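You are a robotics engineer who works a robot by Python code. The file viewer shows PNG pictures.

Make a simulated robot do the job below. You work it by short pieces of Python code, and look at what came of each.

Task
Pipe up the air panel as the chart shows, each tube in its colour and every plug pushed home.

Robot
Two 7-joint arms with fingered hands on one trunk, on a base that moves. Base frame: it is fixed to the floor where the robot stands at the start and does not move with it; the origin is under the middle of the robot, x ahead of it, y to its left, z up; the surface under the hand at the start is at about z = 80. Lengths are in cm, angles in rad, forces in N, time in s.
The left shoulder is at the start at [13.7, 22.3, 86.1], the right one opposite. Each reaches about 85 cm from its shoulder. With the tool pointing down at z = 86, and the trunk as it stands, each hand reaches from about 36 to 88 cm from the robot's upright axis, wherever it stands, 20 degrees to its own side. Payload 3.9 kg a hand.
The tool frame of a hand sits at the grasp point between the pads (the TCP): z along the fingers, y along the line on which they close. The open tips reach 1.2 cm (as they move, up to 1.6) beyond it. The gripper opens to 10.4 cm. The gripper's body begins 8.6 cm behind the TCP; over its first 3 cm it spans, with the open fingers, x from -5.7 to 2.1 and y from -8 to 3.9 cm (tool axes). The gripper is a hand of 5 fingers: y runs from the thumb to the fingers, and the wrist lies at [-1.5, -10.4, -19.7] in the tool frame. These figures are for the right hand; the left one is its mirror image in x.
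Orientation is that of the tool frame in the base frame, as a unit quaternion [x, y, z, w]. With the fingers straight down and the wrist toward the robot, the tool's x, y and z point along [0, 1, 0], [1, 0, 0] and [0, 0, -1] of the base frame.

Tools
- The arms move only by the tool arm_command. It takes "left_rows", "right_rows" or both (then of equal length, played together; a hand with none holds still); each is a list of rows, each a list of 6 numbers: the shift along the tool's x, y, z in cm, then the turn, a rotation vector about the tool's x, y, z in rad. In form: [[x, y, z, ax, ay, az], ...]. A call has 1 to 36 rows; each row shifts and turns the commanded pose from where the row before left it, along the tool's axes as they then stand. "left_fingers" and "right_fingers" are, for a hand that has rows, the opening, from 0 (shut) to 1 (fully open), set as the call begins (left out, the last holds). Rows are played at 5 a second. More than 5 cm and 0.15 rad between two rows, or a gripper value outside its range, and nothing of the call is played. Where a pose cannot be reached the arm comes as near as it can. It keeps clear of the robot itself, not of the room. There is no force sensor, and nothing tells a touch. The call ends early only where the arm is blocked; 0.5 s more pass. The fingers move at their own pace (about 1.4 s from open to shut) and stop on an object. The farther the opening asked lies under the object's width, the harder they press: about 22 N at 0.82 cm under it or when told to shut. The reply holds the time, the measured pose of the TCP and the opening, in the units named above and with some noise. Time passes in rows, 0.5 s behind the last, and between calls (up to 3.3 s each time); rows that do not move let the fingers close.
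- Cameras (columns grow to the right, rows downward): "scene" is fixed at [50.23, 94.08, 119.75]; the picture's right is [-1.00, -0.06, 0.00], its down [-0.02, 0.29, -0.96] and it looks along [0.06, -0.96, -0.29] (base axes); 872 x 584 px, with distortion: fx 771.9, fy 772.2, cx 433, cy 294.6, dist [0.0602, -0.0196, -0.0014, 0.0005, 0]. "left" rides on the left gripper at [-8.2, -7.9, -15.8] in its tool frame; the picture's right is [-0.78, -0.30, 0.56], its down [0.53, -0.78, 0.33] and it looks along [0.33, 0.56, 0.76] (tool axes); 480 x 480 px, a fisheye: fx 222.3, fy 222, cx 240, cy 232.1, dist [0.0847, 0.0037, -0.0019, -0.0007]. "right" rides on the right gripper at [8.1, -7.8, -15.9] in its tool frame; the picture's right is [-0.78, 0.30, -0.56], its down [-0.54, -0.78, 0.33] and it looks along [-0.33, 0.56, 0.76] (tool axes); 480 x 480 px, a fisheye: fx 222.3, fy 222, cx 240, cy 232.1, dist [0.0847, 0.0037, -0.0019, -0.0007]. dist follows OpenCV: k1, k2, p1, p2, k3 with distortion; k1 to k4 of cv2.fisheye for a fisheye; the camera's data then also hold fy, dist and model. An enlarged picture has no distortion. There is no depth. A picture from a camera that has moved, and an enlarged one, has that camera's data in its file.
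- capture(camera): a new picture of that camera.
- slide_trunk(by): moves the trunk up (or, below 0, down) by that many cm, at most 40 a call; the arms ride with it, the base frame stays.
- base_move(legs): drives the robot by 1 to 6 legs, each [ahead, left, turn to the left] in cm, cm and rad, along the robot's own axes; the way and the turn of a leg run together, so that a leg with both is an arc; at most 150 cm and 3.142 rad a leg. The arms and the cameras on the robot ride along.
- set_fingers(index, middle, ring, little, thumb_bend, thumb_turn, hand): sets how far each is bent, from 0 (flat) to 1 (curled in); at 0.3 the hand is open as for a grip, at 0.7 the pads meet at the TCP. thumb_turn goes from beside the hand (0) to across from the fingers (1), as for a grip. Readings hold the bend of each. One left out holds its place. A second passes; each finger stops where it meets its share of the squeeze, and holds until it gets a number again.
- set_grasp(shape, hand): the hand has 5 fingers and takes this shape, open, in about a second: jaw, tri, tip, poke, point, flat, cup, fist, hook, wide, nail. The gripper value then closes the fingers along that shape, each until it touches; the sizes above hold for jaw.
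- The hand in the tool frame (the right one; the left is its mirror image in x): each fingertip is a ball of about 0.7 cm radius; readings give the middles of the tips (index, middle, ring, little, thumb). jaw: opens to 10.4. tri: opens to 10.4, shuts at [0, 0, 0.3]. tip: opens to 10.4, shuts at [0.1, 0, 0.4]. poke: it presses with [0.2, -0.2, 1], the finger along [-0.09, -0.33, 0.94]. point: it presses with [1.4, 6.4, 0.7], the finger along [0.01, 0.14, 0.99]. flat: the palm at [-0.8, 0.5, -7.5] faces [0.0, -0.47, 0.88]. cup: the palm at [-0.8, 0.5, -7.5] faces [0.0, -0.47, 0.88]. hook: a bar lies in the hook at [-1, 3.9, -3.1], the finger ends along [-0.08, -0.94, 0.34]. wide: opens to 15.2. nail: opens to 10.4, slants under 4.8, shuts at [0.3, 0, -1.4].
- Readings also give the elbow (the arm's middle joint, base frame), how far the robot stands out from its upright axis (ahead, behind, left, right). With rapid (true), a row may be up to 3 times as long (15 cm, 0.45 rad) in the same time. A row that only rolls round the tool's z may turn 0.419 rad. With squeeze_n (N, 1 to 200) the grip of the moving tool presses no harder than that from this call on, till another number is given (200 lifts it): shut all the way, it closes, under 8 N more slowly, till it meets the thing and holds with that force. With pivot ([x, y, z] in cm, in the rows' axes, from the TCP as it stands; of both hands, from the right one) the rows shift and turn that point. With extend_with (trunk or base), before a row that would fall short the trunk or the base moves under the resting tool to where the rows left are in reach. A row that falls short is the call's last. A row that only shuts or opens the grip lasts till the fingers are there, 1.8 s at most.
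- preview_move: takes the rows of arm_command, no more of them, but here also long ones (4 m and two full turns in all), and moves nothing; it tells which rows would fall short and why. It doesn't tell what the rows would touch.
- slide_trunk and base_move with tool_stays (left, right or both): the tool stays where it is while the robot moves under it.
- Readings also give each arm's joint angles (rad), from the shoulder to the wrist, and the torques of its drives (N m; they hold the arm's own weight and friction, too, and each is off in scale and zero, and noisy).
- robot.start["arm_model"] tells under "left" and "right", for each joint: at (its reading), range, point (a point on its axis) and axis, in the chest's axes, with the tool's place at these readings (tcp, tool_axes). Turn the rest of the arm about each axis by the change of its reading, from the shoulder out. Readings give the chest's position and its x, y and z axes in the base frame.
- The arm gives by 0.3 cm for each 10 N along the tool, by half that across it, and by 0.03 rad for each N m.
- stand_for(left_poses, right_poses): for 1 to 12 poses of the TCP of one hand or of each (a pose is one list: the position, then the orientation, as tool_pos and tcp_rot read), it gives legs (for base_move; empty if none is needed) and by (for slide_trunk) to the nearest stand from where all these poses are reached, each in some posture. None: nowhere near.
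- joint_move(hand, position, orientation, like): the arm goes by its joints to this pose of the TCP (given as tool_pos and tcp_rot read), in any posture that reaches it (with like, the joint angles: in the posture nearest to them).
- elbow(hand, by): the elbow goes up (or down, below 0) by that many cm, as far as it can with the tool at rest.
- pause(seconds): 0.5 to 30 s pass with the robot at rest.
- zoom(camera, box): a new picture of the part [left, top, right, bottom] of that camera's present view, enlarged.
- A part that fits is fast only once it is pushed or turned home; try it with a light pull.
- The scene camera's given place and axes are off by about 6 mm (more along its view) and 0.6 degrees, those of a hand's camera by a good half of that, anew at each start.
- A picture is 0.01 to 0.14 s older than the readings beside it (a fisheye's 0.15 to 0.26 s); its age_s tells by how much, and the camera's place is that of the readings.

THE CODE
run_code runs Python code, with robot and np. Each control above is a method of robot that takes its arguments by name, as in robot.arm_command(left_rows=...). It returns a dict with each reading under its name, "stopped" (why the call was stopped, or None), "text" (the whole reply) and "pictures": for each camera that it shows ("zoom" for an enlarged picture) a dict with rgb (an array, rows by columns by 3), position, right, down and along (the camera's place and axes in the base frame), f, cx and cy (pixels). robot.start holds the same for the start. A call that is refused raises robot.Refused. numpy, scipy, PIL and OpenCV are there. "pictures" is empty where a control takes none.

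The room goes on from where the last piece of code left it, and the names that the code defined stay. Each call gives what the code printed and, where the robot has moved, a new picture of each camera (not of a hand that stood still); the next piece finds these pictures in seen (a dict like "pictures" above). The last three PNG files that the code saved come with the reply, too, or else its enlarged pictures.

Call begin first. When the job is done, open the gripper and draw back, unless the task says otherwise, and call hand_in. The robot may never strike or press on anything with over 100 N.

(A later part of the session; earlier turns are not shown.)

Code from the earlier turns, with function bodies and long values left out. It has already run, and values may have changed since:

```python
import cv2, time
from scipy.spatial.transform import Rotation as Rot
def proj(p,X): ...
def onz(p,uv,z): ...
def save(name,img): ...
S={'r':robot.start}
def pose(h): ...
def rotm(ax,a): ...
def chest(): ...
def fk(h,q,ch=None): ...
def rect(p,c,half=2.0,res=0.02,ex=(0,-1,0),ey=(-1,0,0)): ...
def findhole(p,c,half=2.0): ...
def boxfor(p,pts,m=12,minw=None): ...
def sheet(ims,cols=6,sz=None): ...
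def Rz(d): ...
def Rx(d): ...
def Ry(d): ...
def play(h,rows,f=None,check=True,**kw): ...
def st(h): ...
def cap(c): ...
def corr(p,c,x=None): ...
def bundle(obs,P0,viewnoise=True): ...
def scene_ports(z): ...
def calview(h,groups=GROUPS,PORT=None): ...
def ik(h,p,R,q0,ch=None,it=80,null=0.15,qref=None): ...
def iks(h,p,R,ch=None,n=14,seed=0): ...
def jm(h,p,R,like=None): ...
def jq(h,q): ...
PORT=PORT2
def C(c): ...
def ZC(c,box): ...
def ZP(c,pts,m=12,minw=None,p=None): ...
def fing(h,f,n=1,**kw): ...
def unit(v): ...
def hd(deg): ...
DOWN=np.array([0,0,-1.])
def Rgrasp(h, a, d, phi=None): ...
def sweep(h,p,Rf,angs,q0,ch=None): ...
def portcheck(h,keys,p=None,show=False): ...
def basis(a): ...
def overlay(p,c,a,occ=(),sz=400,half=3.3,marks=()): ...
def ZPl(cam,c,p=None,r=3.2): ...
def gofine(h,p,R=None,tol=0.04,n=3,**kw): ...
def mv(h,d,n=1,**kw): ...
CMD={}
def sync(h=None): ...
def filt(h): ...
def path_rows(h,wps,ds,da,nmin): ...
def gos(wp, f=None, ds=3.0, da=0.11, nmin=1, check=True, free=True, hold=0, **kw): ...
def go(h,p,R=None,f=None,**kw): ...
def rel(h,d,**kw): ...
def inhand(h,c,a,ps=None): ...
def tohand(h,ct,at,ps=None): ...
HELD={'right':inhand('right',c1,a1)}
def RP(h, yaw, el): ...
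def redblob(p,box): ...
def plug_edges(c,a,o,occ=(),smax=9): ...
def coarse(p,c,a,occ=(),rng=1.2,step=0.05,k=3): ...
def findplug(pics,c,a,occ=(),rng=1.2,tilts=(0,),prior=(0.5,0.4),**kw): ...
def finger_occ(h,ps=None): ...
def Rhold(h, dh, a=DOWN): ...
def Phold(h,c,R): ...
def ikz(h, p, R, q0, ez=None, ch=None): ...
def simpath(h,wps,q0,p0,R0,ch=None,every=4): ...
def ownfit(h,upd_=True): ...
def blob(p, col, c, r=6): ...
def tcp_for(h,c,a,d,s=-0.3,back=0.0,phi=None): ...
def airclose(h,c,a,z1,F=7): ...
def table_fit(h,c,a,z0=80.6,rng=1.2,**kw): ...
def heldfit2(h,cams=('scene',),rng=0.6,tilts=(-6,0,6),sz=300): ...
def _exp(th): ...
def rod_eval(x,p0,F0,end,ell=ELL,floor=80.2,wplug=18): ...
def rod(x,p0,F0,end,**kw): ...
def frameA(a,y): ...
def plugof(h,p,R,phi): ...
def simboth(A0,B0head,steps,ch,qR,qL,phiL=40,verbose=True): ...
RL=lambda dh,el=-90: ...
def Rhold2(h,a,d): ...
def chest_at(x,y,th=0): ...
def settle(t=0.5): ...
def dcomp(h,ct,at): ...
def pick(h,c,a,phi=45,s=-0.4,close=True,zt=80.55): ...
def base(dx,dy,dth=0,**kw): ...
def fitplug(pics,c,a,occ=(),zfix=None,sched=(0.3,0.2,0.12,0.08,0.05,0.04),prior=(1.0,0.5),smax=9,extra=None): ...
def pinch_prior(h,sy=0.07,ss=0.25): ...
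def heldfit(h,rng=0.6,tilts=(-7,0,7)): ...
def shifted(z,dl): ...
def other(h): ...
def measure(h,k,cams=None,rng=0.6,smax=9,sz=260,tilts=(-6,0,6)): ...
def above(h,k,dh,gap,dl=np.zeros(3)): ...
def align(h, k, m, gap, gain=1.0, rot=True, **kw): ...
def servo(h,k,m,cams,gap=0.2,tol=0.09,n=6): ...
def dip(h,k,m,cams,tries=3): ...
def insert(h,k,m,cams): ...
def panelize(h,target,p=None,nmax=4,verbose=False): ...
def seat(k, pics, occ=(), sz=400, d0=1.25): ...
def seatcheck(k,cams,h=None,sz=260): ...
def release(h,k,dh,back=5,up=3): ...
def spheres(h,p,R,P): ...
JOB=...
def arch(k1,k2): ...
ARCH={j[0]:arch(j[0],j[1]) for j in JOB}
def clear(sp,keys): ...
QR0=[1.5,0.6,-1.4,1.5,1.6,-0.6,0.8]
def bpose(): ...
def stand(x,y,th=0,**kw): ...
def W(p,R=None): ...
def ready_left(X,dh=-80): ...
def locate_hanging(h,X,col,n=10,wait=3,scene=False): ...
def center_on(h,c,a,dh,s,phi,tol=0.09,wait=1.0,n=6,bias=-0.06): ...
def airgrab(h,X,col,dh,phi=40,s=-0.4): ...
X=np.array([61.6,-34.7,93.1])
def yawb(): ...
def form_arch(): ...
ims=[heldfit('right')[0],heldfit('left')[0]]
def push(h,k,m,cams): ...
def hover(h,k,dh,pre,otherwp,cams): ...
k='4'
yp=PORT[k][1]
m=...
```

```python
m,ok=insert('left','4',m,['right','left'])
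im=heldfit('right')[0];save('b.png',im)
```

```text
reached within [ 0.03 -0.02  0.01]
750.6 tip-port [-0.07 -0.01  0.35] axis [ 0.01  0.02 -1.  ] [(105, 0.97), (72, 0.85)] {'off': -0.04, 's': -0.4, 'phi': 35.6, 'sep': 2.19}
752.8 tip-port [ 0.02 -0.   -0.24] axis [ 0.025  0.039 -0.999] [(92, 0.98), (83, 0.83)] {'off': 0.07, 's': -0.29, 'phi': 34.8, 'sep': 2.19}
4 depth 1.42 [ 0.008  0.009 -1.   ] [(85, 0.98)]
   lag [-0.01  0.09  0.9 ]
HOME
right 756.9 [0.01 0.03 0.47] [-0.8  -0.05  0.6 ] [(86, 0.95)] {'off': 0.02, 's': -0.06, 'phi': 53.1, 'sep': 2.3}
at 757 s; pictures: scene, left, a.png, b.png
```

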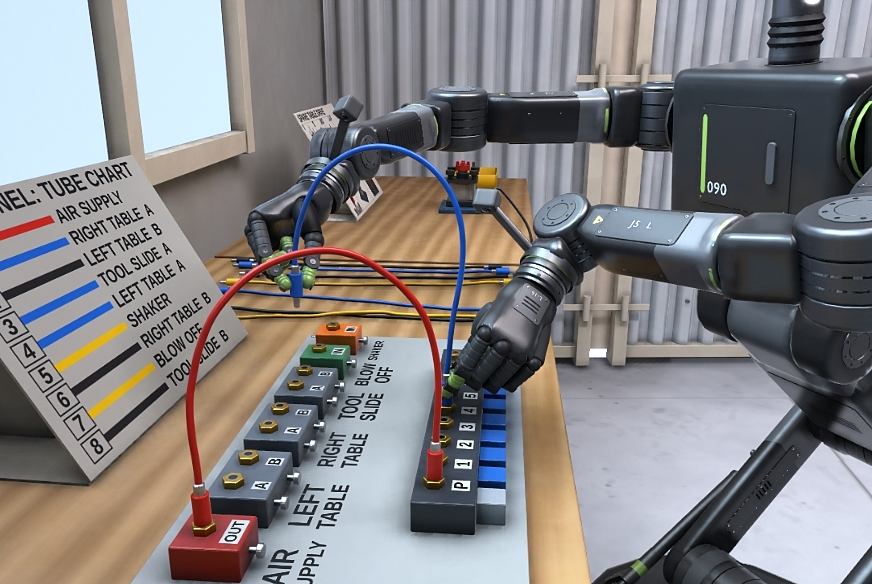

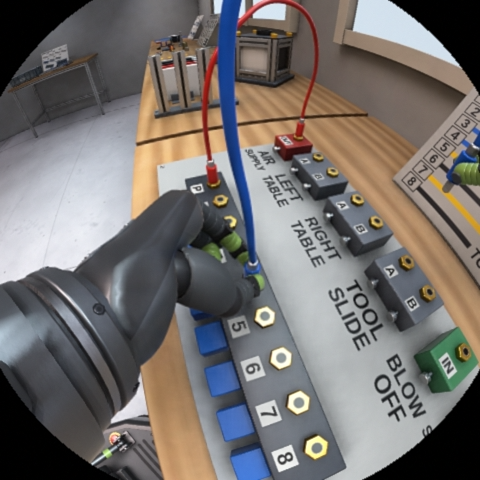

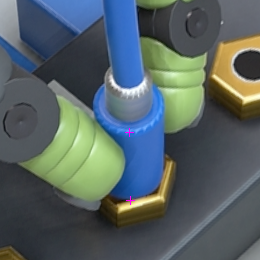

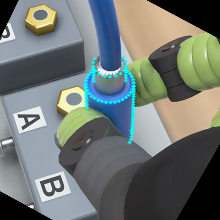

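```python
release('left','4',-3,back=7,up=5)
def margin(h,k,dh,b,phi):
    p,R=tcp_for(h,PORT[k]+[0,0,1.3],DOWN,hd(dh),s=-0.45,phi=phi);q,err,mg,P=ik(h,p,R,[1.4,0.5,-1.5,1.9,0.5,-1.7,2.5] if h=='left' else QR0,chest_at(*b),null=0.05,it=40)
    return -err if err>0.3 else round(min(mg,q[3]-0.5),2)
for km,kd,col in JOB[1:]:
    s=''
    for x in(6,10):
        for dy in(-42,-36,-30):
            b=(x,PORT[km][1]+dy,0.5);s+=f" |{x},{dy}: {margin('left',km,-3,b,40):.2f} {margin('right',kd,115,b,48):.2f}"
    print(km,kd,s)
print([(b,margin('right','LA',112,b,52)) for b in[(12,0,.5),(12,4,.5),(12,8,.5),(14,6,.4)]])
```

```text
4 LA  |6,-42: 0.50 -25.68 |6,-36: 0.35 -18.29 |6,-30: 0.22 -7.98 |10,-42: 0.46 -19.99 |10,-36: 0.30 -12.70 |10,-30: 0.14 -6.12
2 LB  |6,-42: 0.51 -8.09 |6,-36: 0.36 -0.37 |6,-30: 0.22 0.28 |10,-42: 0.47 -6.20 |10,-36: 0.30 0.22 |10,-30: 0.15 0.54
1 RA  |6,-42: 0.51 0.18 |6,-36: 0.36 0.49 |6,-30: 0.22 0.68 |10,-42: 0.47 0.47 |10,-36: 0.30 0.71 |10,-30: 0.15 0.88
6 RB  |6,-42: 0.50 -15.85 |6,-36: 0.35 -6.94 |6,-30: 0.21 -0.04 |10,-42: 0.46 -9.78 |10,-36: 0.29 -0.37 |10,-30: 0.14 0.33
3 TA  |6,-42: 0.51 0.37 |6,-36: 0.36 0.61 |6,-30: 0.22 0.77 |10,-42: 0.46 0.61 |10,-36: 0.30 0.82 |10,-30: 0.15 0.96
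8 TB  |6,-42: 0.50 -10.13 |6,-36: 0.35 -1.76 |6,-30: 0.21 0.23 |10,-42: 0.46 -4.77 |10,-36: 0.29 0.14 |10,-30: 0.14 0.50
7 BO  |6,-42: 0.50 0.20 |6,-36: 0.35 0.50 |6,-30: 0.21 0.70 |10,-42: 0.46 0.48 |10,-36: 0.29 0.72 |10,-30: 0.14 0.90
5 SH  |6,-42: 0.50 0.81 |6,-36: 0.35 0.92 |6,-30: 0.22 0.99 |10,-42: 0.46 1.00 |10,-36: 0.30 0.91 |10,-30: 0.14 0.84
[((12, 0, 0.5), np.float64(0.63)), ((12, 4, 0.5), np.float64(0.78)), ((12, 8, 0.5), np.float64(0.9)), ((14, 6, 0.4), np.float64(0.81))]
at 761 s; pictures: scene, left
```

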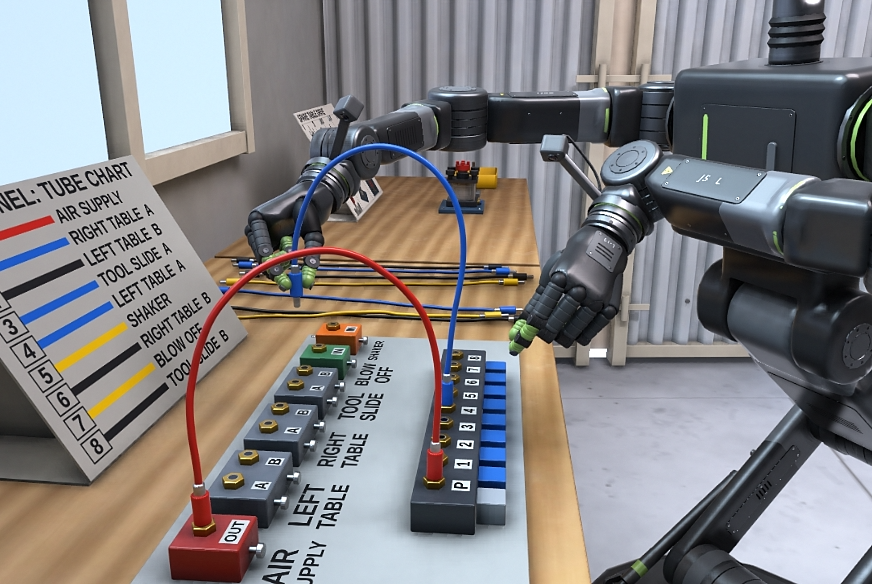

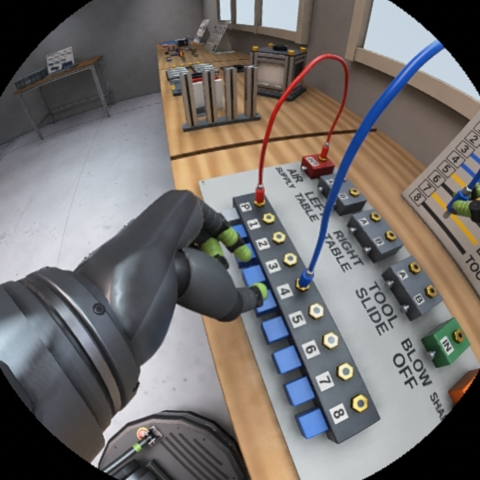

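```python
def left_watch():
    go('left',*W([46,22,99],Rgrasp('left',DOWN,hd(-55),40)),ds=2.5)
left_watch();stand(11,0,0.5,tool_stays='right')
m=hover('right','LA',110,[([70.3,31,94],None)],None,['scene','left','right'])
```

```text
base [10.77, 0.06, 0.504] []
left [40.54 41.04 98.94] z [ 0.577 -0.291 -0.763] y [ 0.448  0.894 -0.002] w 2.17 q [1.571, 1.309, -1.375, 2.416, 0.827, -1.192, 2.086]
right [71.1  35.22 88.9 ] z [-0.244  0.758 -0.605] y [0.939 0.34  0.047] w 0.65 q [1.494, 0.377, -1.66, 1.164, 0.991, -0.307, 1.649]
773.2 tip-port [0.14 0.17 1.55] axis [-0.018  0.059 -0.998] [(125, 0.82), (117, 0.96), (90, 0.86)] {'off': 0.14, 's': -0.03, 'phi': 49.1, 'sep': 2.34}
at 773 s; pictures: scene, right, left, a.png
```

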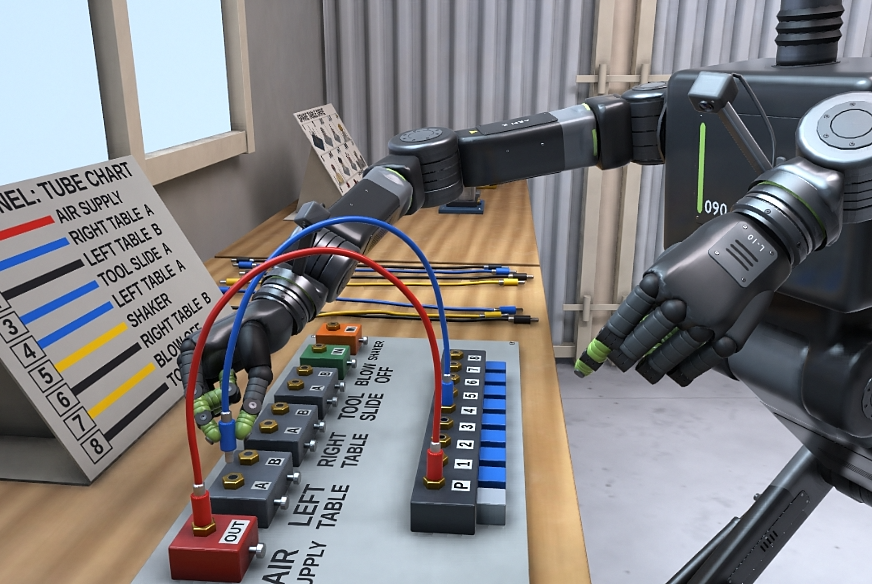

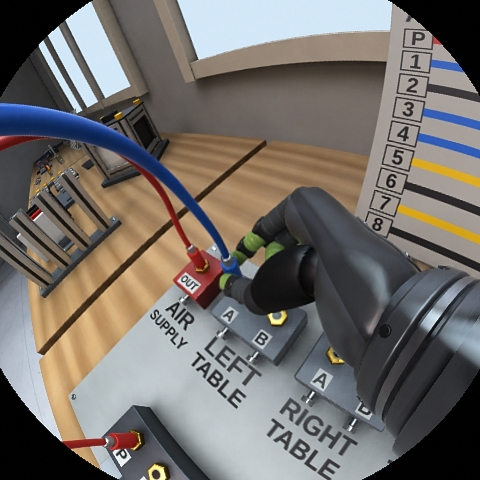

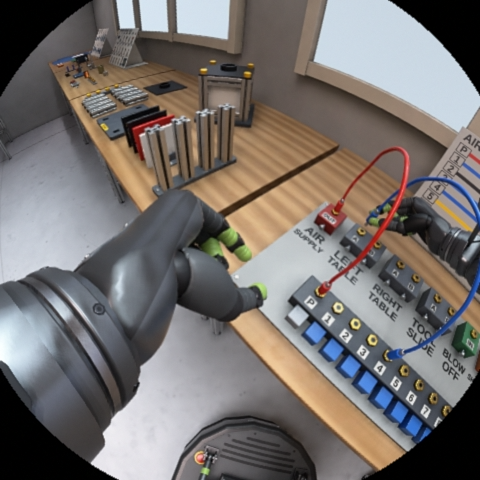

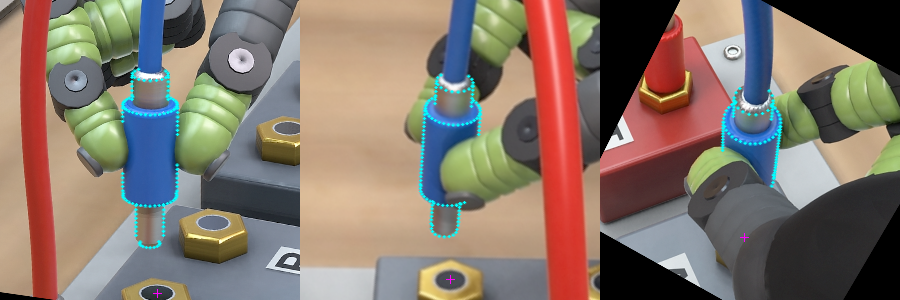

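```python
def push(h,k,m,cams):
    depth=lambda m:PORT[k][2]-m['tip'][2]
    step=1.3-depth(m)+0.7
    for i in range(4):
        rel(h,[0,0,-step],ds=0.17,hold=2,free=False);settle();lag=pose(h)[0]-CMD[h]['p']
        d,im=seatcheck(k,[c for c in cams if c!=h],h);print('   lag',lag.round(2))
        if (d>1.24 and lag[2]>0.5) or lag[2]>1.0: break
        step=0.3
    rel(h,[0,0,max(lag[2]-0.05,0)],ds=0.3,hold=1,free=False)
    m['im']=im;return m,d>1.22
m,ok=insert('right','LA',m,['scene','left','right'])
if ok:
    release('right','LA',110,back=6,up=3);go('right',[73,16,96],ds=2)
    d1,i1=seatcheck('LA',['scene']);d2,i2=seatcheck('4',['right','left']);save('a.png',np.hstack([i1,i2]))
```

```text
reached within [-0.19  0.02  0.01]
774.8 tip-port [-0.01  0.01  0.36] axis [ 0.015 -0.004 -1.   ] [(120, 0.88), (114, 0.97), (89, 0.79)] {'off': 0.09, 's': -0.09, 'phi': 49.9, 'sep': 2.34}
777.4 tip-port [-0.    0.01 -0.36] axis [ 0.033 -0.025 -0.999] [(103, 0.65), (98, 0.9), (83, 0.65)] {'off': 0.18, 's': 0.04, 'phi': 51.4, 'sep': 2.3}
LA depth 1.34 [-0.004 -0.008 -1.   ] [(95, 0.93), (95, 0.94)]
   lag [ 0.05 -0.04  0.72]
HOME
LA depth 1.36 [-0.007  0.021 -1.   ] [(116, 0.96)]
4 depth 1.29 [-0.     0.015 -1.   ] [(116, 0.98), (116, 0.97)]
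at 788 s; pictures: scene, right, a.png
```

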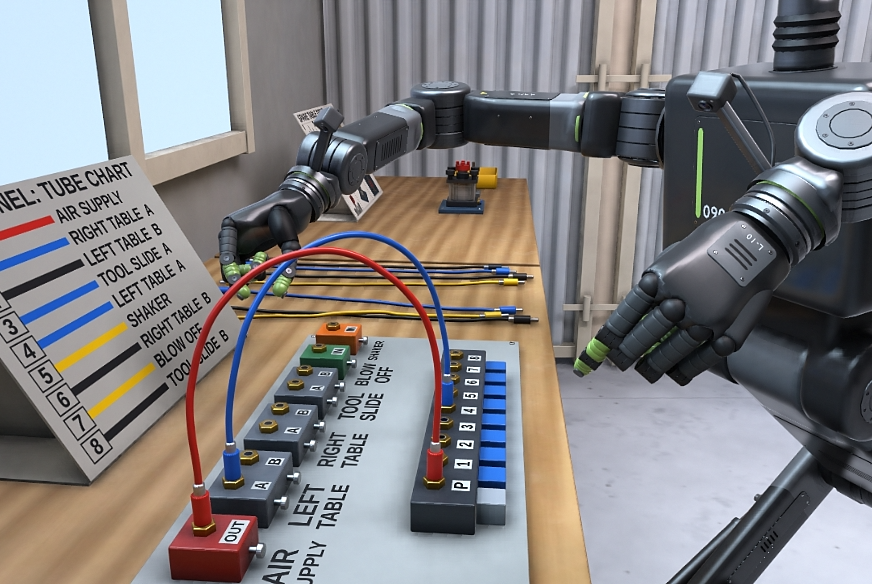

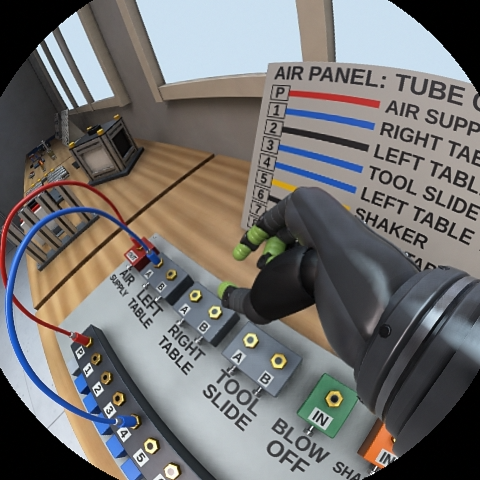

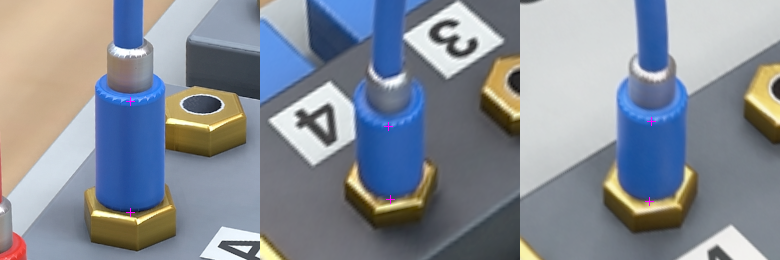

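```python
INST=['P','4']
def armclear(h,q,ch=None):
    p,R,P,A=fk(h,q,ch);return clear(spheres(h,p,R,P),INST)
def check_ride(x,y,th):
    b0=bpose();worst=(99,)
    for s in np.linspace(0,1,13):
        ch=chest_at(*(b0+(np.array([x,y,th])-b0)*s))
        for h in('left','right'): worst=min(worst,armclear(h,S['r'][h+'_joint angles'],ch)+(h,round(s,2)))
    return worst
def check_path(wp,q0=None):
    worst=(99,)
    for h,w in wp.items():
        p0,R0=CMD[h]['p'],CMD[h]['R'];q=np.array(S['r'][h+'_joint angles']);rows=path_rows(h,w,2.5,0.15,1)[0]
        for r in rows:
            p0=p0+R0@np.array(r[:3]);R0=R0@Rot.from_rotvec(r[3:]).as_matrix();q,err,mg,P=ik(h,p0,R0,q,None,it=14,null=0.02)
            worst=min(worst,clear(spheres(h,p0,R0,P),INST)+(h,tuple(p0.round(0))))
    return worst
def sgos(wp,lim=1.0,**kw):
    w=check_path(wp);print('clear',w)
    if w[0]<lim: raise RuntimeError('too close')
    return gos(wp,**kw)
def sstand(x,y,th,**kw):
    w=check_ride(x,y,th);print('ride clear',w)
    if w[0]<2 and not kw: raise RuntimeError('too close')
    stand(x,y,th,**kw)
def show_arch(keys):
    ims=[]
    for cam in('scene','right'):
        p=C(cam);im=p['rgb'].copy()
        for k in keys:
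            for u in proj(p,ARCH[k][:80:4,:3]): cv2.circle(im,(int(u[0]),int(u[1])),2,(0,255,255),-1)
        ims.append(im[104:,130:560] if cam=='scene' else im)
    save('a.png',np.hstack(ims))
show_arch(INST)
LPARK=([24,42,108],Rgrasp('left',DOWN,hd(-50),35))
sgos({'left':[W(*LPARK)],'right':[(W([58,-28,102]),None),W([62,-26,100],RP('right',-10,-5))]},ds=2.5,f={'right':0.21});st('left');st('right')
sstand(20,-20,0)
```

```text
clear (15.2, 'ix', 'P', 'left', (np.float64(38.0), np.float64(42.0), np.float64(100.0)))
Traceback (most recent call last):
  File "code103", line 37, in <module>
    sgos({'left':[W(*LPARK)],'right':[(W([58,-28,102]),None),W([62,-26,100],RP('right',-10,-5))]},ds=2.5,f={'right':0.21});st('left');st('right')
    ~~~~^^^^^^^^^^^^^^^^^^^^^^^^^^^^^^^^^^^^^^^^^^^^^^^^^^^^^^^^^^^^^^^^^^^^^^^^^^^^^^^^^^^^^^^^^^^^^^^^^^^^^^^^^^^^^^^^^^
  File "code103", line 22, in sgos
    return gos(wp,**kw)
  File "code28", line 28, in gos
    raise RuntimeError('preview: '+t.split('\n')[0])
RuntimeError: preview: left hand would fall short: row 3, 4, 5, 6, 7 (row 3: joint 4 at its end (1 is at the shoulder); short by 1.0 cm and 0.0 rad; another posture of the arm reaches the last pose; with extend_with the robot looks for a place from which the rows are in reach)
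at 788 s; pictures: scene, a.png
```

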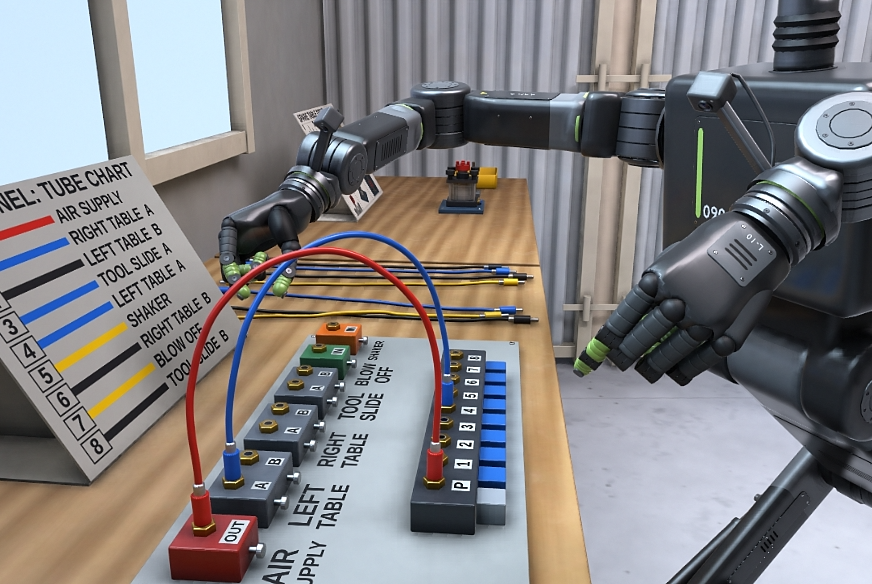

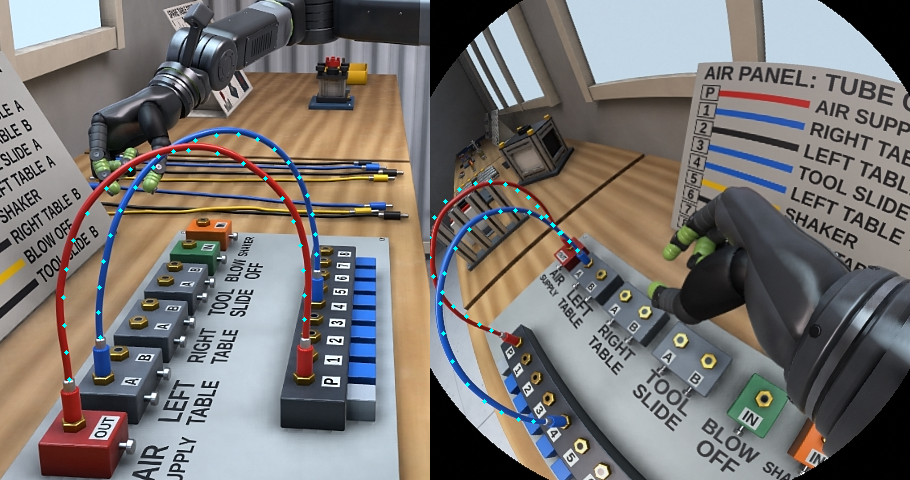

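```python
LPARK=([24,50,108],Rgrasp('left',DOWN,hd(-45),35))
sgos({'left':[(W([43,40,102]),None),W(*LPARK)],'right':[(W([58,-28,102]),None),W([62,-26,100],RP('right',-10,-5))]},ds=2.5,f={'right':0.21});st('left');st('right')
sstand(20,-20,0)
def find_lying(c,a,col,h='right'):
    c=np.array(c,float);p,R=tcp_for(h,c,a,DOWN,back=7,phi=45);sgos({h:[(p-a*3,R)]},f={h:0.21},ds=2.5,hold=1);settle()
    z=ZPl(h,c,r=4);occ=finger_occ(h);c1,a1,ql=findplug([z],c,a,occ,rng=1.2,tilts=(-12,0,12),zfix=80.58);print(c1,a1,ql)
    save('a.png',overlay(z,c1,a1,occ,half=4,sz=300)['rgb']);return c1,unit([a1[0],a1[1],0])
c,a=find_lying([92.2,-43.7,80.58],hd(0),'black')
```

```text
clear (15.1, 'ix', 'P', 'left', (np.float64(39.0), np.float64(43.0), np.float64(99.0)))
left [  7.62  55.28 107.91] z [ 0.552 -0.158 -0.819] y [ 0.274  0.962 -0.001] w 2.17 q [1.752, 2.379, -1.1, 2.192, 1.847, -1.171, 0.864]
right [ 77.62   7.29 100.01] z [ 0.608  0.213 -0.765] y [-0.325  0.946  0.005] w 2.14 q [1.738, 1.002, -1.485, 1.59, 1.721, -0.799, -1.087]
ride clear (11.9, 'ix', 'P', 'left', np.float64(1.0))
base [20.26, -20.96, 0.01] []
clear (65.5, 'ix', '4', 'right', (np.float64(89.0), np.float64(-44.0), np.float64(88.0)))
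[ 91.907 -43.65   80.58 ] [ 0.999  0.036 -0.011] [(130, 0.95)]
at 799 s; pictures: scene, right, left, a.png
```

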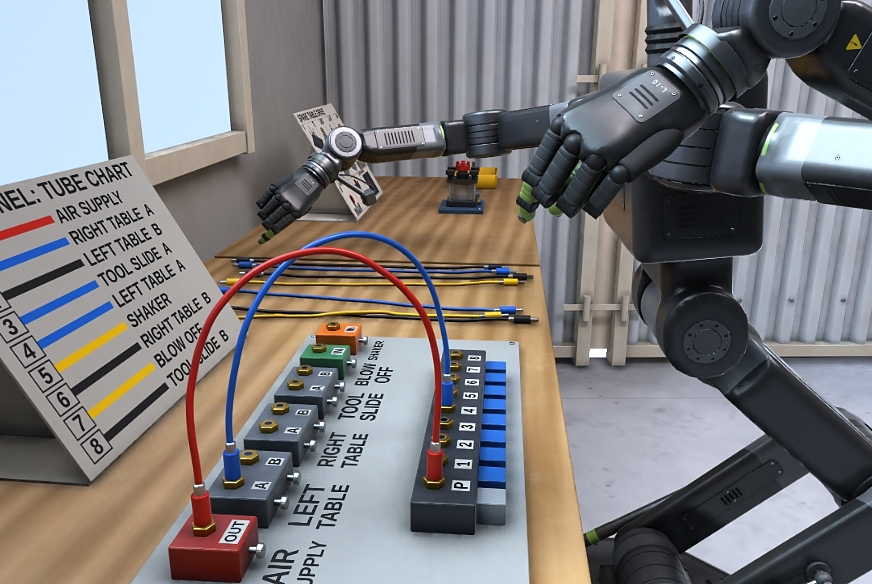

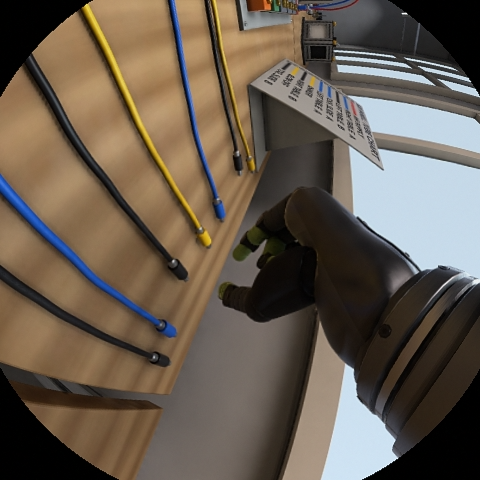

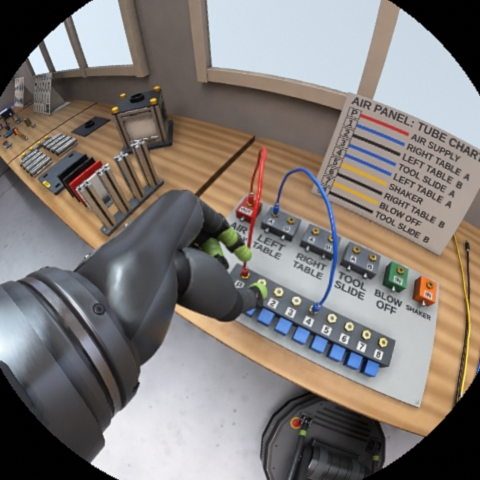

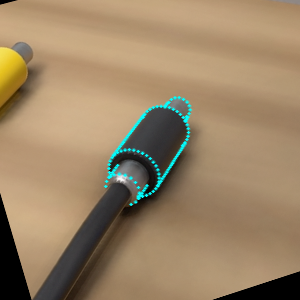

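```python
pick('right',c,a,phi=45,s=-0.5,zt=80.55)
```

```text
hover [ 91.881 -43.661  80.728] [ 0.999  0.042 -0.016] [(124, 0.94)]
down [-0.122  0.042  0.069] [-0.217 -0.066  0.926] [(103, 0.83)] {'off': 0.17, 's': -0.55, 'phi': 44.7, 'sep': 3.75}
down [-0.072 -0.028  0.059] [-0.246  0.003  0.851] [(87, 0.9)] {'off': 0.09, 's': -0.51, 'phi': 44.7, 'sep': 2.75}
right 808.3 [-0.02 -0.07  0.87] [-0.72 -0.03  0.69] [(81, 0.89)] {'off': 0.28, 's': -0.36, 'phi': 46.2, 'sep': 2.25}
at 808 s; pictures: scene, right, a.png
```

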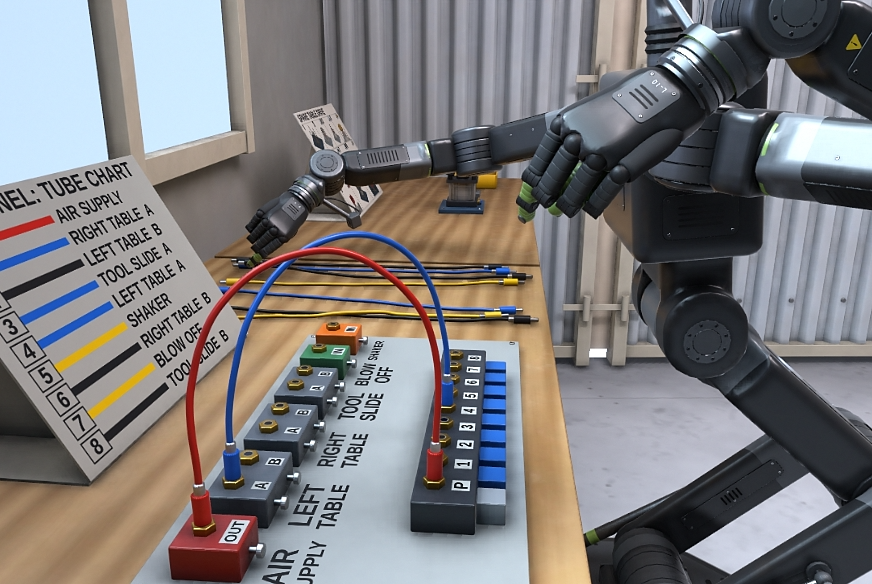

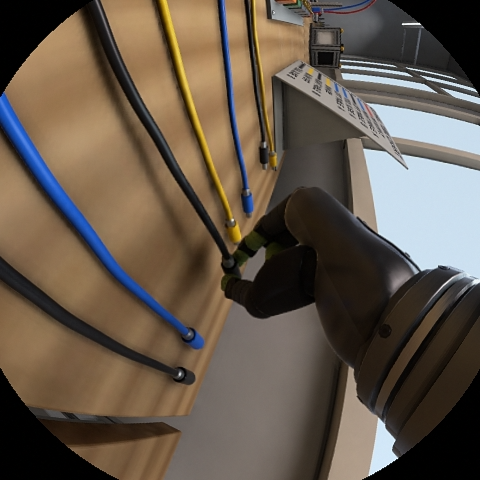

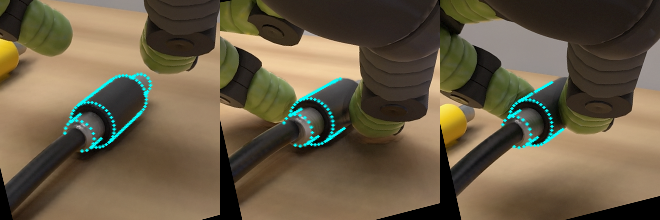

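```python
def pick(h,c,a,phi=45,s=-0.5,zt=80.55,press=0.14):
    ims=[]
    p,R=tcp_for(h,c,a,DOWN,s=s,back=2.2,phi=phi);go(h,p,R,f=0.23,ds=1.0,hold=1);settle()
    z=ZPl(h,c,r=4);occ=finger_occ(h);c1,a1,ql=findplug([z],c,a,occ,rng=1.0,tilts=(-8,0,8),prior=(0.5,0.3));print('hover',c1,a1,ql);ims.append(overlay(z,c1,a1,occ,sz=220)['rgb'])
    if np.linalg.norm(c1-c)>1.3 or ql[0][0]*ql[0][1]<70 or abs(c1[2]-zt)>0.5:
        save('a.png',np.hstack(ims));raise RuntimeError('doubtful fit')
    c1=onz(z,proj(z,c1),(c1[2]+zt)/2);a1=unit([a1[0],a1[1],0])
    p,R=tcp_for(h,c1,a1,DOWN,s=s,back=0.8,phi=phi);go(h,p,R,ds=0.7)
    p,R=tcp_for(h,c1,a1,DOWN,s=s,back=0.05,phi=phi);go(h,p,R,ds=0.3,hold=1,free=False);settle()
    z=ZPl(h,c1);occ=finger_occ(h);c2,a2,ql=findplug([z],c1,a1,occ,rng=0.5,prior=(0.08,0.1));HELD[h]=inhand(h,c2,a2);print('down',pose(h)[0]-p,HELD[h][0],ql,dcomp(h,*HELD[h]));ims.append(overlay(z,c2,a2,occ,sz=220)['rgb'])
    e=tcp_for(h,c2,a1,DOWN,s=s,back=-press,phi=phi)[0]-pose(h)[0]
    if np.linalg.norm(e)>0.8 or ql[0][0]*ql[0][1]<60: del HELD[h];save('a.png',np.hstack(ims));raise RuntimeError('doubtful')
    rel(h,e*[0.6,0.6,1],ds=0.3,hold=2,free=False);HELD[h]=inhand(h,c2,a2)
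    fing(h,0,2,squeeze_n=6);fing(h,0,2,squeeze_n=200)
    rel(h,[0,0,2.5],ds=0.6,hold=1);settle();ims.append(heldfit(h)[0])
    save('a.png',np.hstack(ims));return dcomp(h,*HELD[h])
def putdown(h):
    rel(h,[0,0,-2.4],ds=0.6,hold=1,free=False);c,a=tohand(h,*HELD[h]);fing(h,0.23,2);del HELD[h];return np.array([c[0],c[1],80.6]),unit([a[0],a[1],0])
c,a=putdown('right');pick('right',c,a)
```

```text
hover [ 91.677 -43.427  80.633] [ 0.997  0.075 -0.016] [(127, 0.91)]
down [0.041 0.062 0.016] [-0.298 -0.118  0.728] [(80, 0.91)] {'off': -0.03, 's': -0.46, 'phi': 44.9, 'sep': 2.78}
right 821.3 [-0.29 -0.05  0.73] [-0.71  0.01  0.7 ] [(79, 0.86)] {'off': -0.02, 's': -0.46, 'phi': 45.5, 'sep': 2.34}
at 821 s; pictures: scene, a.png
```

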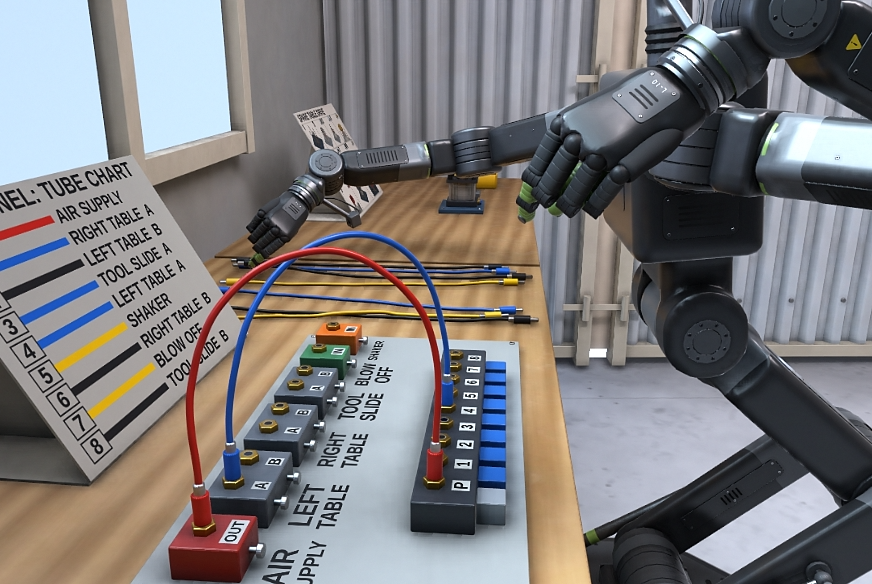

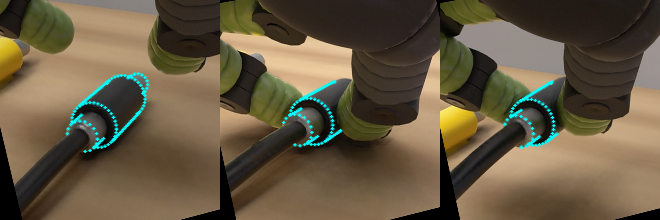

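```python
def lift_far():
    p=CMD['right']['p'].copy();y=p[1];x=p[0]
    gos({'right':[([x-3,y,98],RP('right',0,18)),([x-11,y,113],RP('right',-8,42))]},ds=1.5,da=0.08)
    stand(9,min(y+11,-25),0,tool_stays='right')
    gos({'right':[(W([59,-10,130]),RP('right',-22,62)),(W([55,-9.7,137]),RP('right',-30,68))]},ds=1.5,da=0.08)
    gos({'right':[(W([53.6,-9.7,143]),RP('right',-30,68))]},ds=0.8,hold=1);st('right')
    X=W([52,-8.5,93.4]);p,R=tcp_for('left',X,DOWN,hd(-80),back=12,phi=40)
    sgos({'left':[(W([38,40,106]),None),(W([46,20,100]),R),(p+[0,0,1],R)]},f={'left':0.27},hold=1);st('left');return X
X=lift_far();settle(10);save('a.png',heldfit('right')[0])
```

```text
base [9.04, -32.64, -0.004] []
right [ 62.64 -42.56 143.08] z [ 0.795 -0.463  0.391] y [ 0.505  0.863 -0.003] w 1.08 q [1.986, 0.452, -1.009, 1.857, 0.312, -1.332, -0.752]
clear (13.2, 'elbow', '4', 'left', (np.float64(59.0), np.float64(-29.0), np.float64(95.0)))
left [ 58.92 -29.28  95.17] z [ 0.115 -0.636 -0.763] y [ 0.984  0.178 -0.001] w 2.44 q [1.363, 0.759, -1.241, 2.142, 0.763, -1.152, 1.833]
right 853.0 [0.04 0.07 1.03] [-0.72 -0.03  0.7 ] [(82, 0.84)] {'off': 0.43, 's': -0.43, 'phi': 45.7, 'sep': 2.38}
at 853 s; pictures: scene, right, left, a.png
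```

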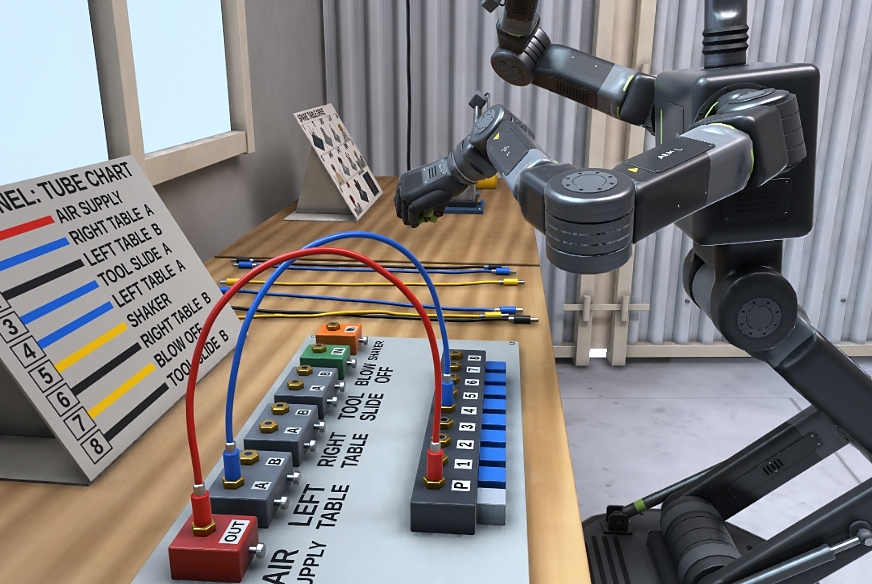

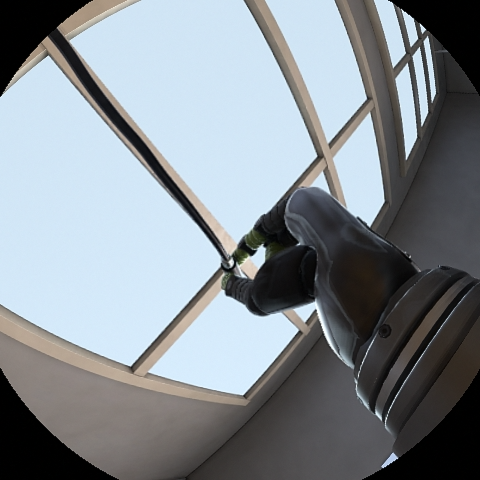

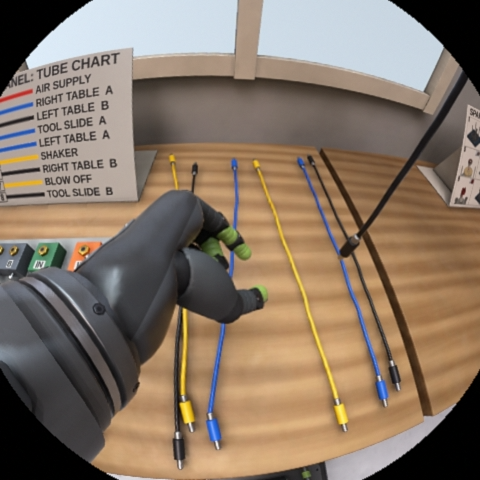

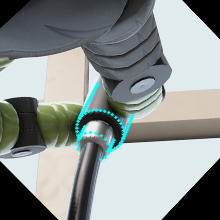

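```python
ok=airgrab('left',X,'black',-80)
```

```text
854.0 [ 61.72 -41.55  93.13] moving 0.01 [(135, 0.94)]
near [ 61.725 -41.855  93.203] [(129, 0.92)]
off d,y,z -0.07 -0.19 -0.01 moving 0.01 [(111, 0.9)] [0.0, 2.19, 0.39] [-0.01, -2.24, 0.22]
off d,y,z 0.07 -0.03 0.22 moving 0.15 [(104, 0.88)] [0.11, 1.69, 0.43] [-0.01, -1.73, 0.34]
off d,y,z -0.1 0.05 0.23 moving 0.0 [(106, 0.89)] [0.11, 1.69, 0.43] [-0.01, -1.73, 0.34]
off d,y,z 0.05 0.05 -0.04 moving 0.1 [(100, 0.89)] [0.11, 1.69, 0.43] [-0.01, -1.73, 0.34]
off d,y,z 0.12 0.05 -0.07 moving 0.01 [(102, 0.89)] [0.11, 1.69, 0.43] [-0.01, -1.73, 0.34]
off d,y,z -0.09 0.05 -0.03 moving 0.21 [(103, 0.89)] [0.11, 1.69, 0.43] [-0.01, -1.73, 0.34]
NOT closed
at 871 s; pictures: scene, left, a.png
```

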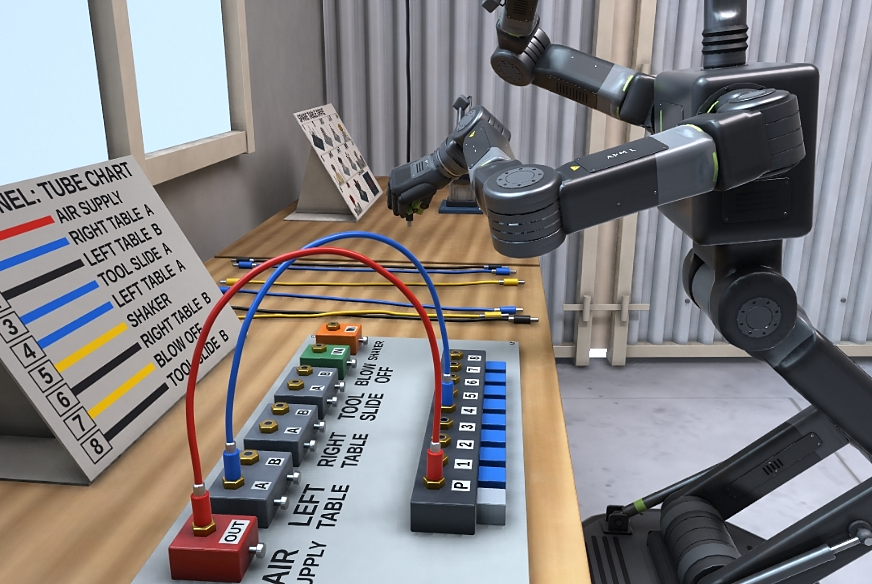

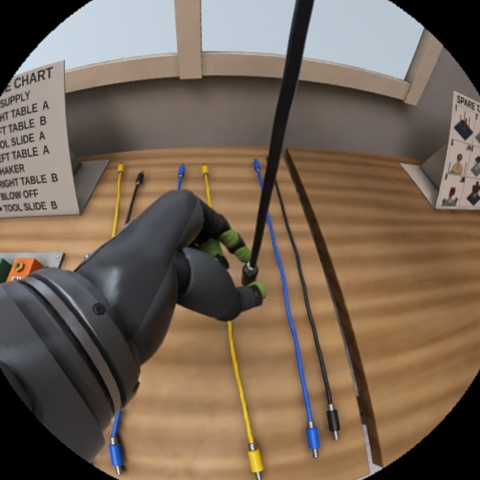

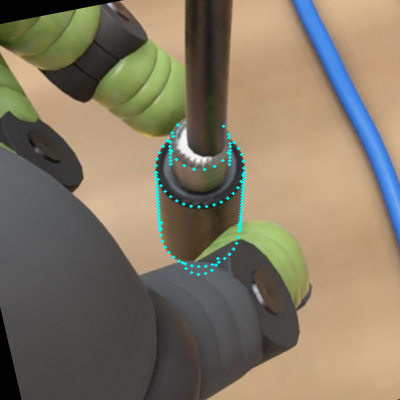

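```python
def fine_close(h,c,a,dh,s=-0.4,phi=40,bias=-0.06,n=9,narrow=False):
    cs=c.copy();a0=a;ok=False
    for i in range(n):
        settle(0.8);occ=finger_occ(h)
        z=ZPl(h,c);c1,a1,ql=findplug([z],c,a,occ,rng=0.8,prior=(0.2,0.1));t1=inhand(h,c1,a1)[0]
        settle(0.5);z=ZPl(h,c);c,a,ql=findplug([z],c1,a1,occ,rng=0.5,prior=(0.2,0.1));sw=np.linalg.norm((pose(h)[1]@(inhand(h,c,a)[0]-t1))[:2])
        p,R=tcp_for(h,c,a0,hd(dh),s=s,phi=phi,back=bias);e=p-pose(h)[0];ed,ey=e@hd(dh),e@hd(dh+90)
        print('off d,y,z',round(ed,2),round(ey,2),round(e[2],2),'moving',round(sw,2),ql)
        if ql[0][0]*ql[0][1]<70 or np.linalg.norm(c-cs)>1.1: break
        if narrow and abs(ed)<0.13 and abs(ey)<0.22 and abs(e[2])<0.3 and sw<0.12: ok=True;break
        f=None
        if not narrow and abs(ey)<0.35: f=0.2;narrow=True
        if sw<0.2 and (abs(ed)>=0.13 or abs(ey)>=0.2 or abs(e[2])>=0.3): go(h,CMD[h]['p']+0.7*e,f=f,ds=0.7,hold=1)
        elif f: fing(h,f,1)
    if not ok: save('a.png',overlay(z,c,a)['rgb']);print('NOT closed');S['hang']=(c,a);return False
    fing(h,0,3,squeeze_n=5);HELD[h]=inhand(h,c,a);ims=[overlay(z,c,a,sz=220)['rgb'],heldfit(h)[0]];dc=dcomp(h,*HELD[h]);S['hang']=(c,a)
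    ok=dc['sep']>2.15 and abs(dc['off'])<0.28
    if ok: fing(h,0,2,squeeze_n=200);ims+=[heldfit(k)[0] for k in(h,other(h))];dc=dcomp(h,*HELD[h]);ok=dc['sep']>2.0 and abs(dc['off'])<0.32
    print('GRIP',ok);save('a.png',np.hstack(ims));return ok
def airgrab(h,X,col,dh,phi=40,s=-0.4):
    c,a,z=locate_hanging(h,np.array(X,float),col);assert np.linalg.norm(c-X)<5
    p,R=tcp_for(h,c,a,hd(dh),s=s,phi=phi,back=2.5);go(h,p,R,f=0.3,ds=1.5,hold=1);settle();a0=a;cs=c.copy()
    z=ZPl(h,c);c,a,ql=findplug([z],c,a,finger_occ(h),rng=1.0,prior=(0.4,0.1));print('near',c,ql)
    if ql[0][0]*ql[0][1]<85 or np.linalg.norm(c-cs)>1.3: save('a.png',overlay(z,c,a)['rgb']);return False
    p,R=tcp_for(h,c,a0,hd(dh),s=s,phi=phi,back=-0.06);go(h,p,R,ds=0.8,hold=1)
    return fine_close(h,c,a0,dh,s,phi)
p,R=pose('left');at=np.array([np.sin(np.radians(40)),0,np.cos(np.radians(40))]);c,a=tohand('left',np.array([-0.05,-0.08,0.42])+0.4*at,at)
ok=fine_close('left',c,a,-80,narrow=True)
```

```text
off d,y,z 0.01 0.0 -0.04 moving 0.01 [(98, 0.89)]
left 874.0 [ 0.28 -0.1   0.6 ] [ 0.64 -0.01  0.77] [(86, 0.94)] {'off': -0.14, 's': -0.35, 'phi': 39.6, 'sep': 2.54}
left 874.9 [ 0.29 -0.06  0.43] [ 0.64 -0.02  0.77] [(82, 0.93)] {'off': -0.25, 's': -0.22, 'phi': 39.5, 'sep': 2.16}
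right 874.9 [-0.06  0.    0.86] [-0.78 -0.01  0.62] [(78, 0.81)] {'off': 0.27, 's': -0.35, 'phi': 51.6, 'sep': 2.31}
GRIP True
at 875 s; pictures: scene, left, a.png
```

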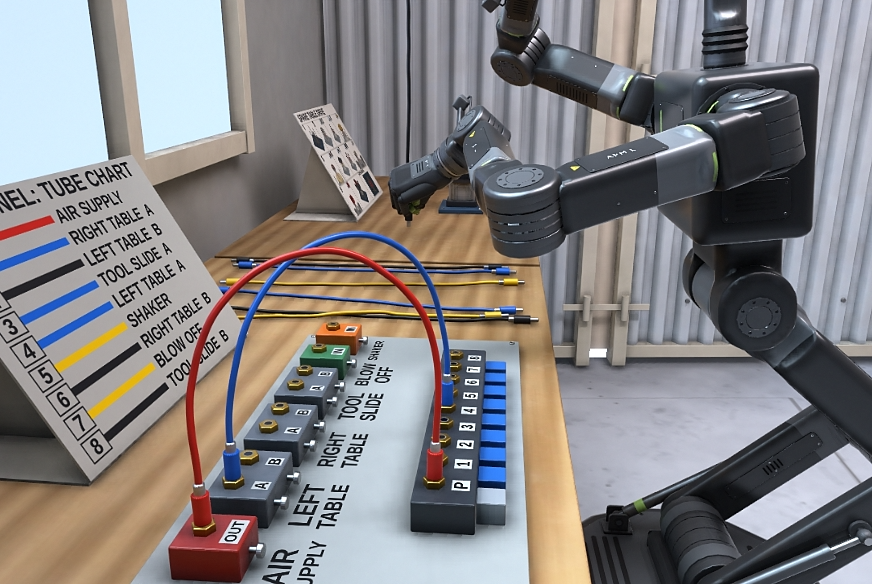

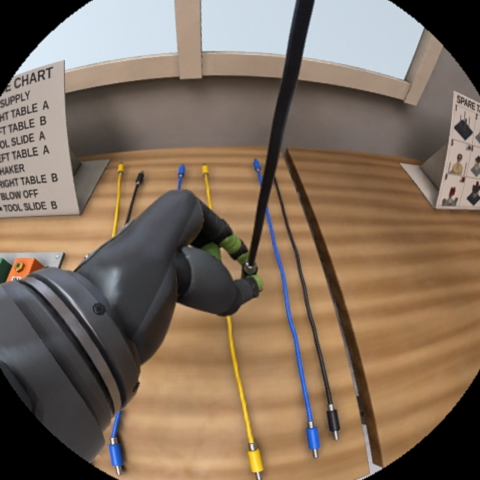

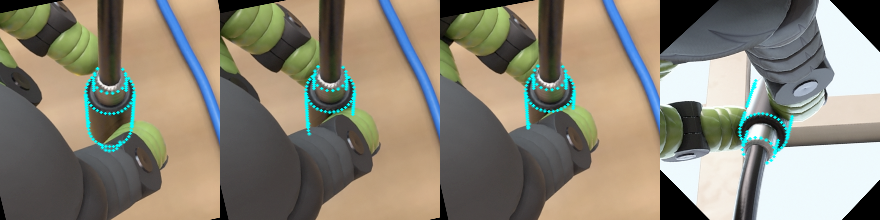

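```python
def hover(h,k,dh,pre,otherwp,cams,lim=0.0):
    p,R=above(h,k,dh,1.5);wp={h:[(np.array(q,float),R if r is None else r) for q,r in pre]+[(p,R)]}
    if otherwp: wp[other(h)]=otherwp
    sgos(wp,lim=lim,ds=1.5,da=0.09,hold=2);settle();st('left');st('right')
    m=measure(h,k,cams,sz=300);save('a.png',m['im']);return m
def grips_ok():
    ims=[heldfit(h)[0] for h in HELD];dc=[dcomp(h,*HELD[h]) for h in HELD];save('b.png',np.hstack(ims))
    assert all(d['sep']>2.0 and abs(d['off'])<0.5 for d in dc),'grip doubtful'
form_arch();grips_ok()
sstand(9,-6,0.5)
k='2';yp=PORT[k][1]
m=hover('left',k,-3,[([48,yp,113],Rhold('left',-35)),([48,yp,102],Rhold('left',-15)),([49,yp,92],None)],[([70,18,112],Rhold('right',115)),([70,21,100],None)],['right','left'])
```

```text
right [ 73.16 -42.95 113.13] z [-0.02   0.783 -0.622] y [0.999 0.031 0.007] w 1.18 q [1.316, 0.232, -0.171, 1.325, 0.974, -1.55, 0.738]
left [ 62.99 -22.78 113.02] z [ 0.223 -0.595 -0.772] y [0.944 0.331 0.018] w 0.66 q [1.719, 0.763, -1.061, 1.936, 1.134, -1.415, 1.696]
right 885.8 [-0.19  0.06  0.88] [-0.75  0.01  0.66] [(83, 0.9)] {'off': 0.18, 's': -0.49, 'phi': 48.6, 'sep': 2.25}
left 885.8 [ 0.32 -0.01  0.47] [ 0.61 -0.02  0.79] [(73, 0.93)] {'off': -0.26, 's': -0.26, 'phi': 37.6, 'sep': 2.02}
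ride clear (9.4, 'ix', '4', 'left', np.float64(0.92))
base [8.85, -6.37, 0.505] []
clear (3.2, 'th', '4', 'left', (np.float64(53.0), np.float64(27.0), np.float64(89.0)))
left [52.83 27.1  89.2 ] z [ 0.61  -0.017 -0.793] y [0.054 0.998 0.021] w 0.63 q [1.415, 0.483, -1.501, 1.986, 0.447, -1.799, 2.59]
right [ 70.06  20.98 100.26] z [-0.328  0.676 -0.66 ] y [ 0.906  0.424 -0.017] w 1.25 q [1.094, 0.213, -0.332, 1.381, 0.831, -1.304, 0.812]
894.4 tip-port [ 0.17 -0.1   1.37] axis [ 0.027 -0.019 -0.999] [(106, 0.87), (73, 0.77)] {'off': -0.26, 's': -0.42, 'phi': 36.0, 'sep': 2.11}
at 894 s; pictures: scene, right, left, b.png, a.png
```

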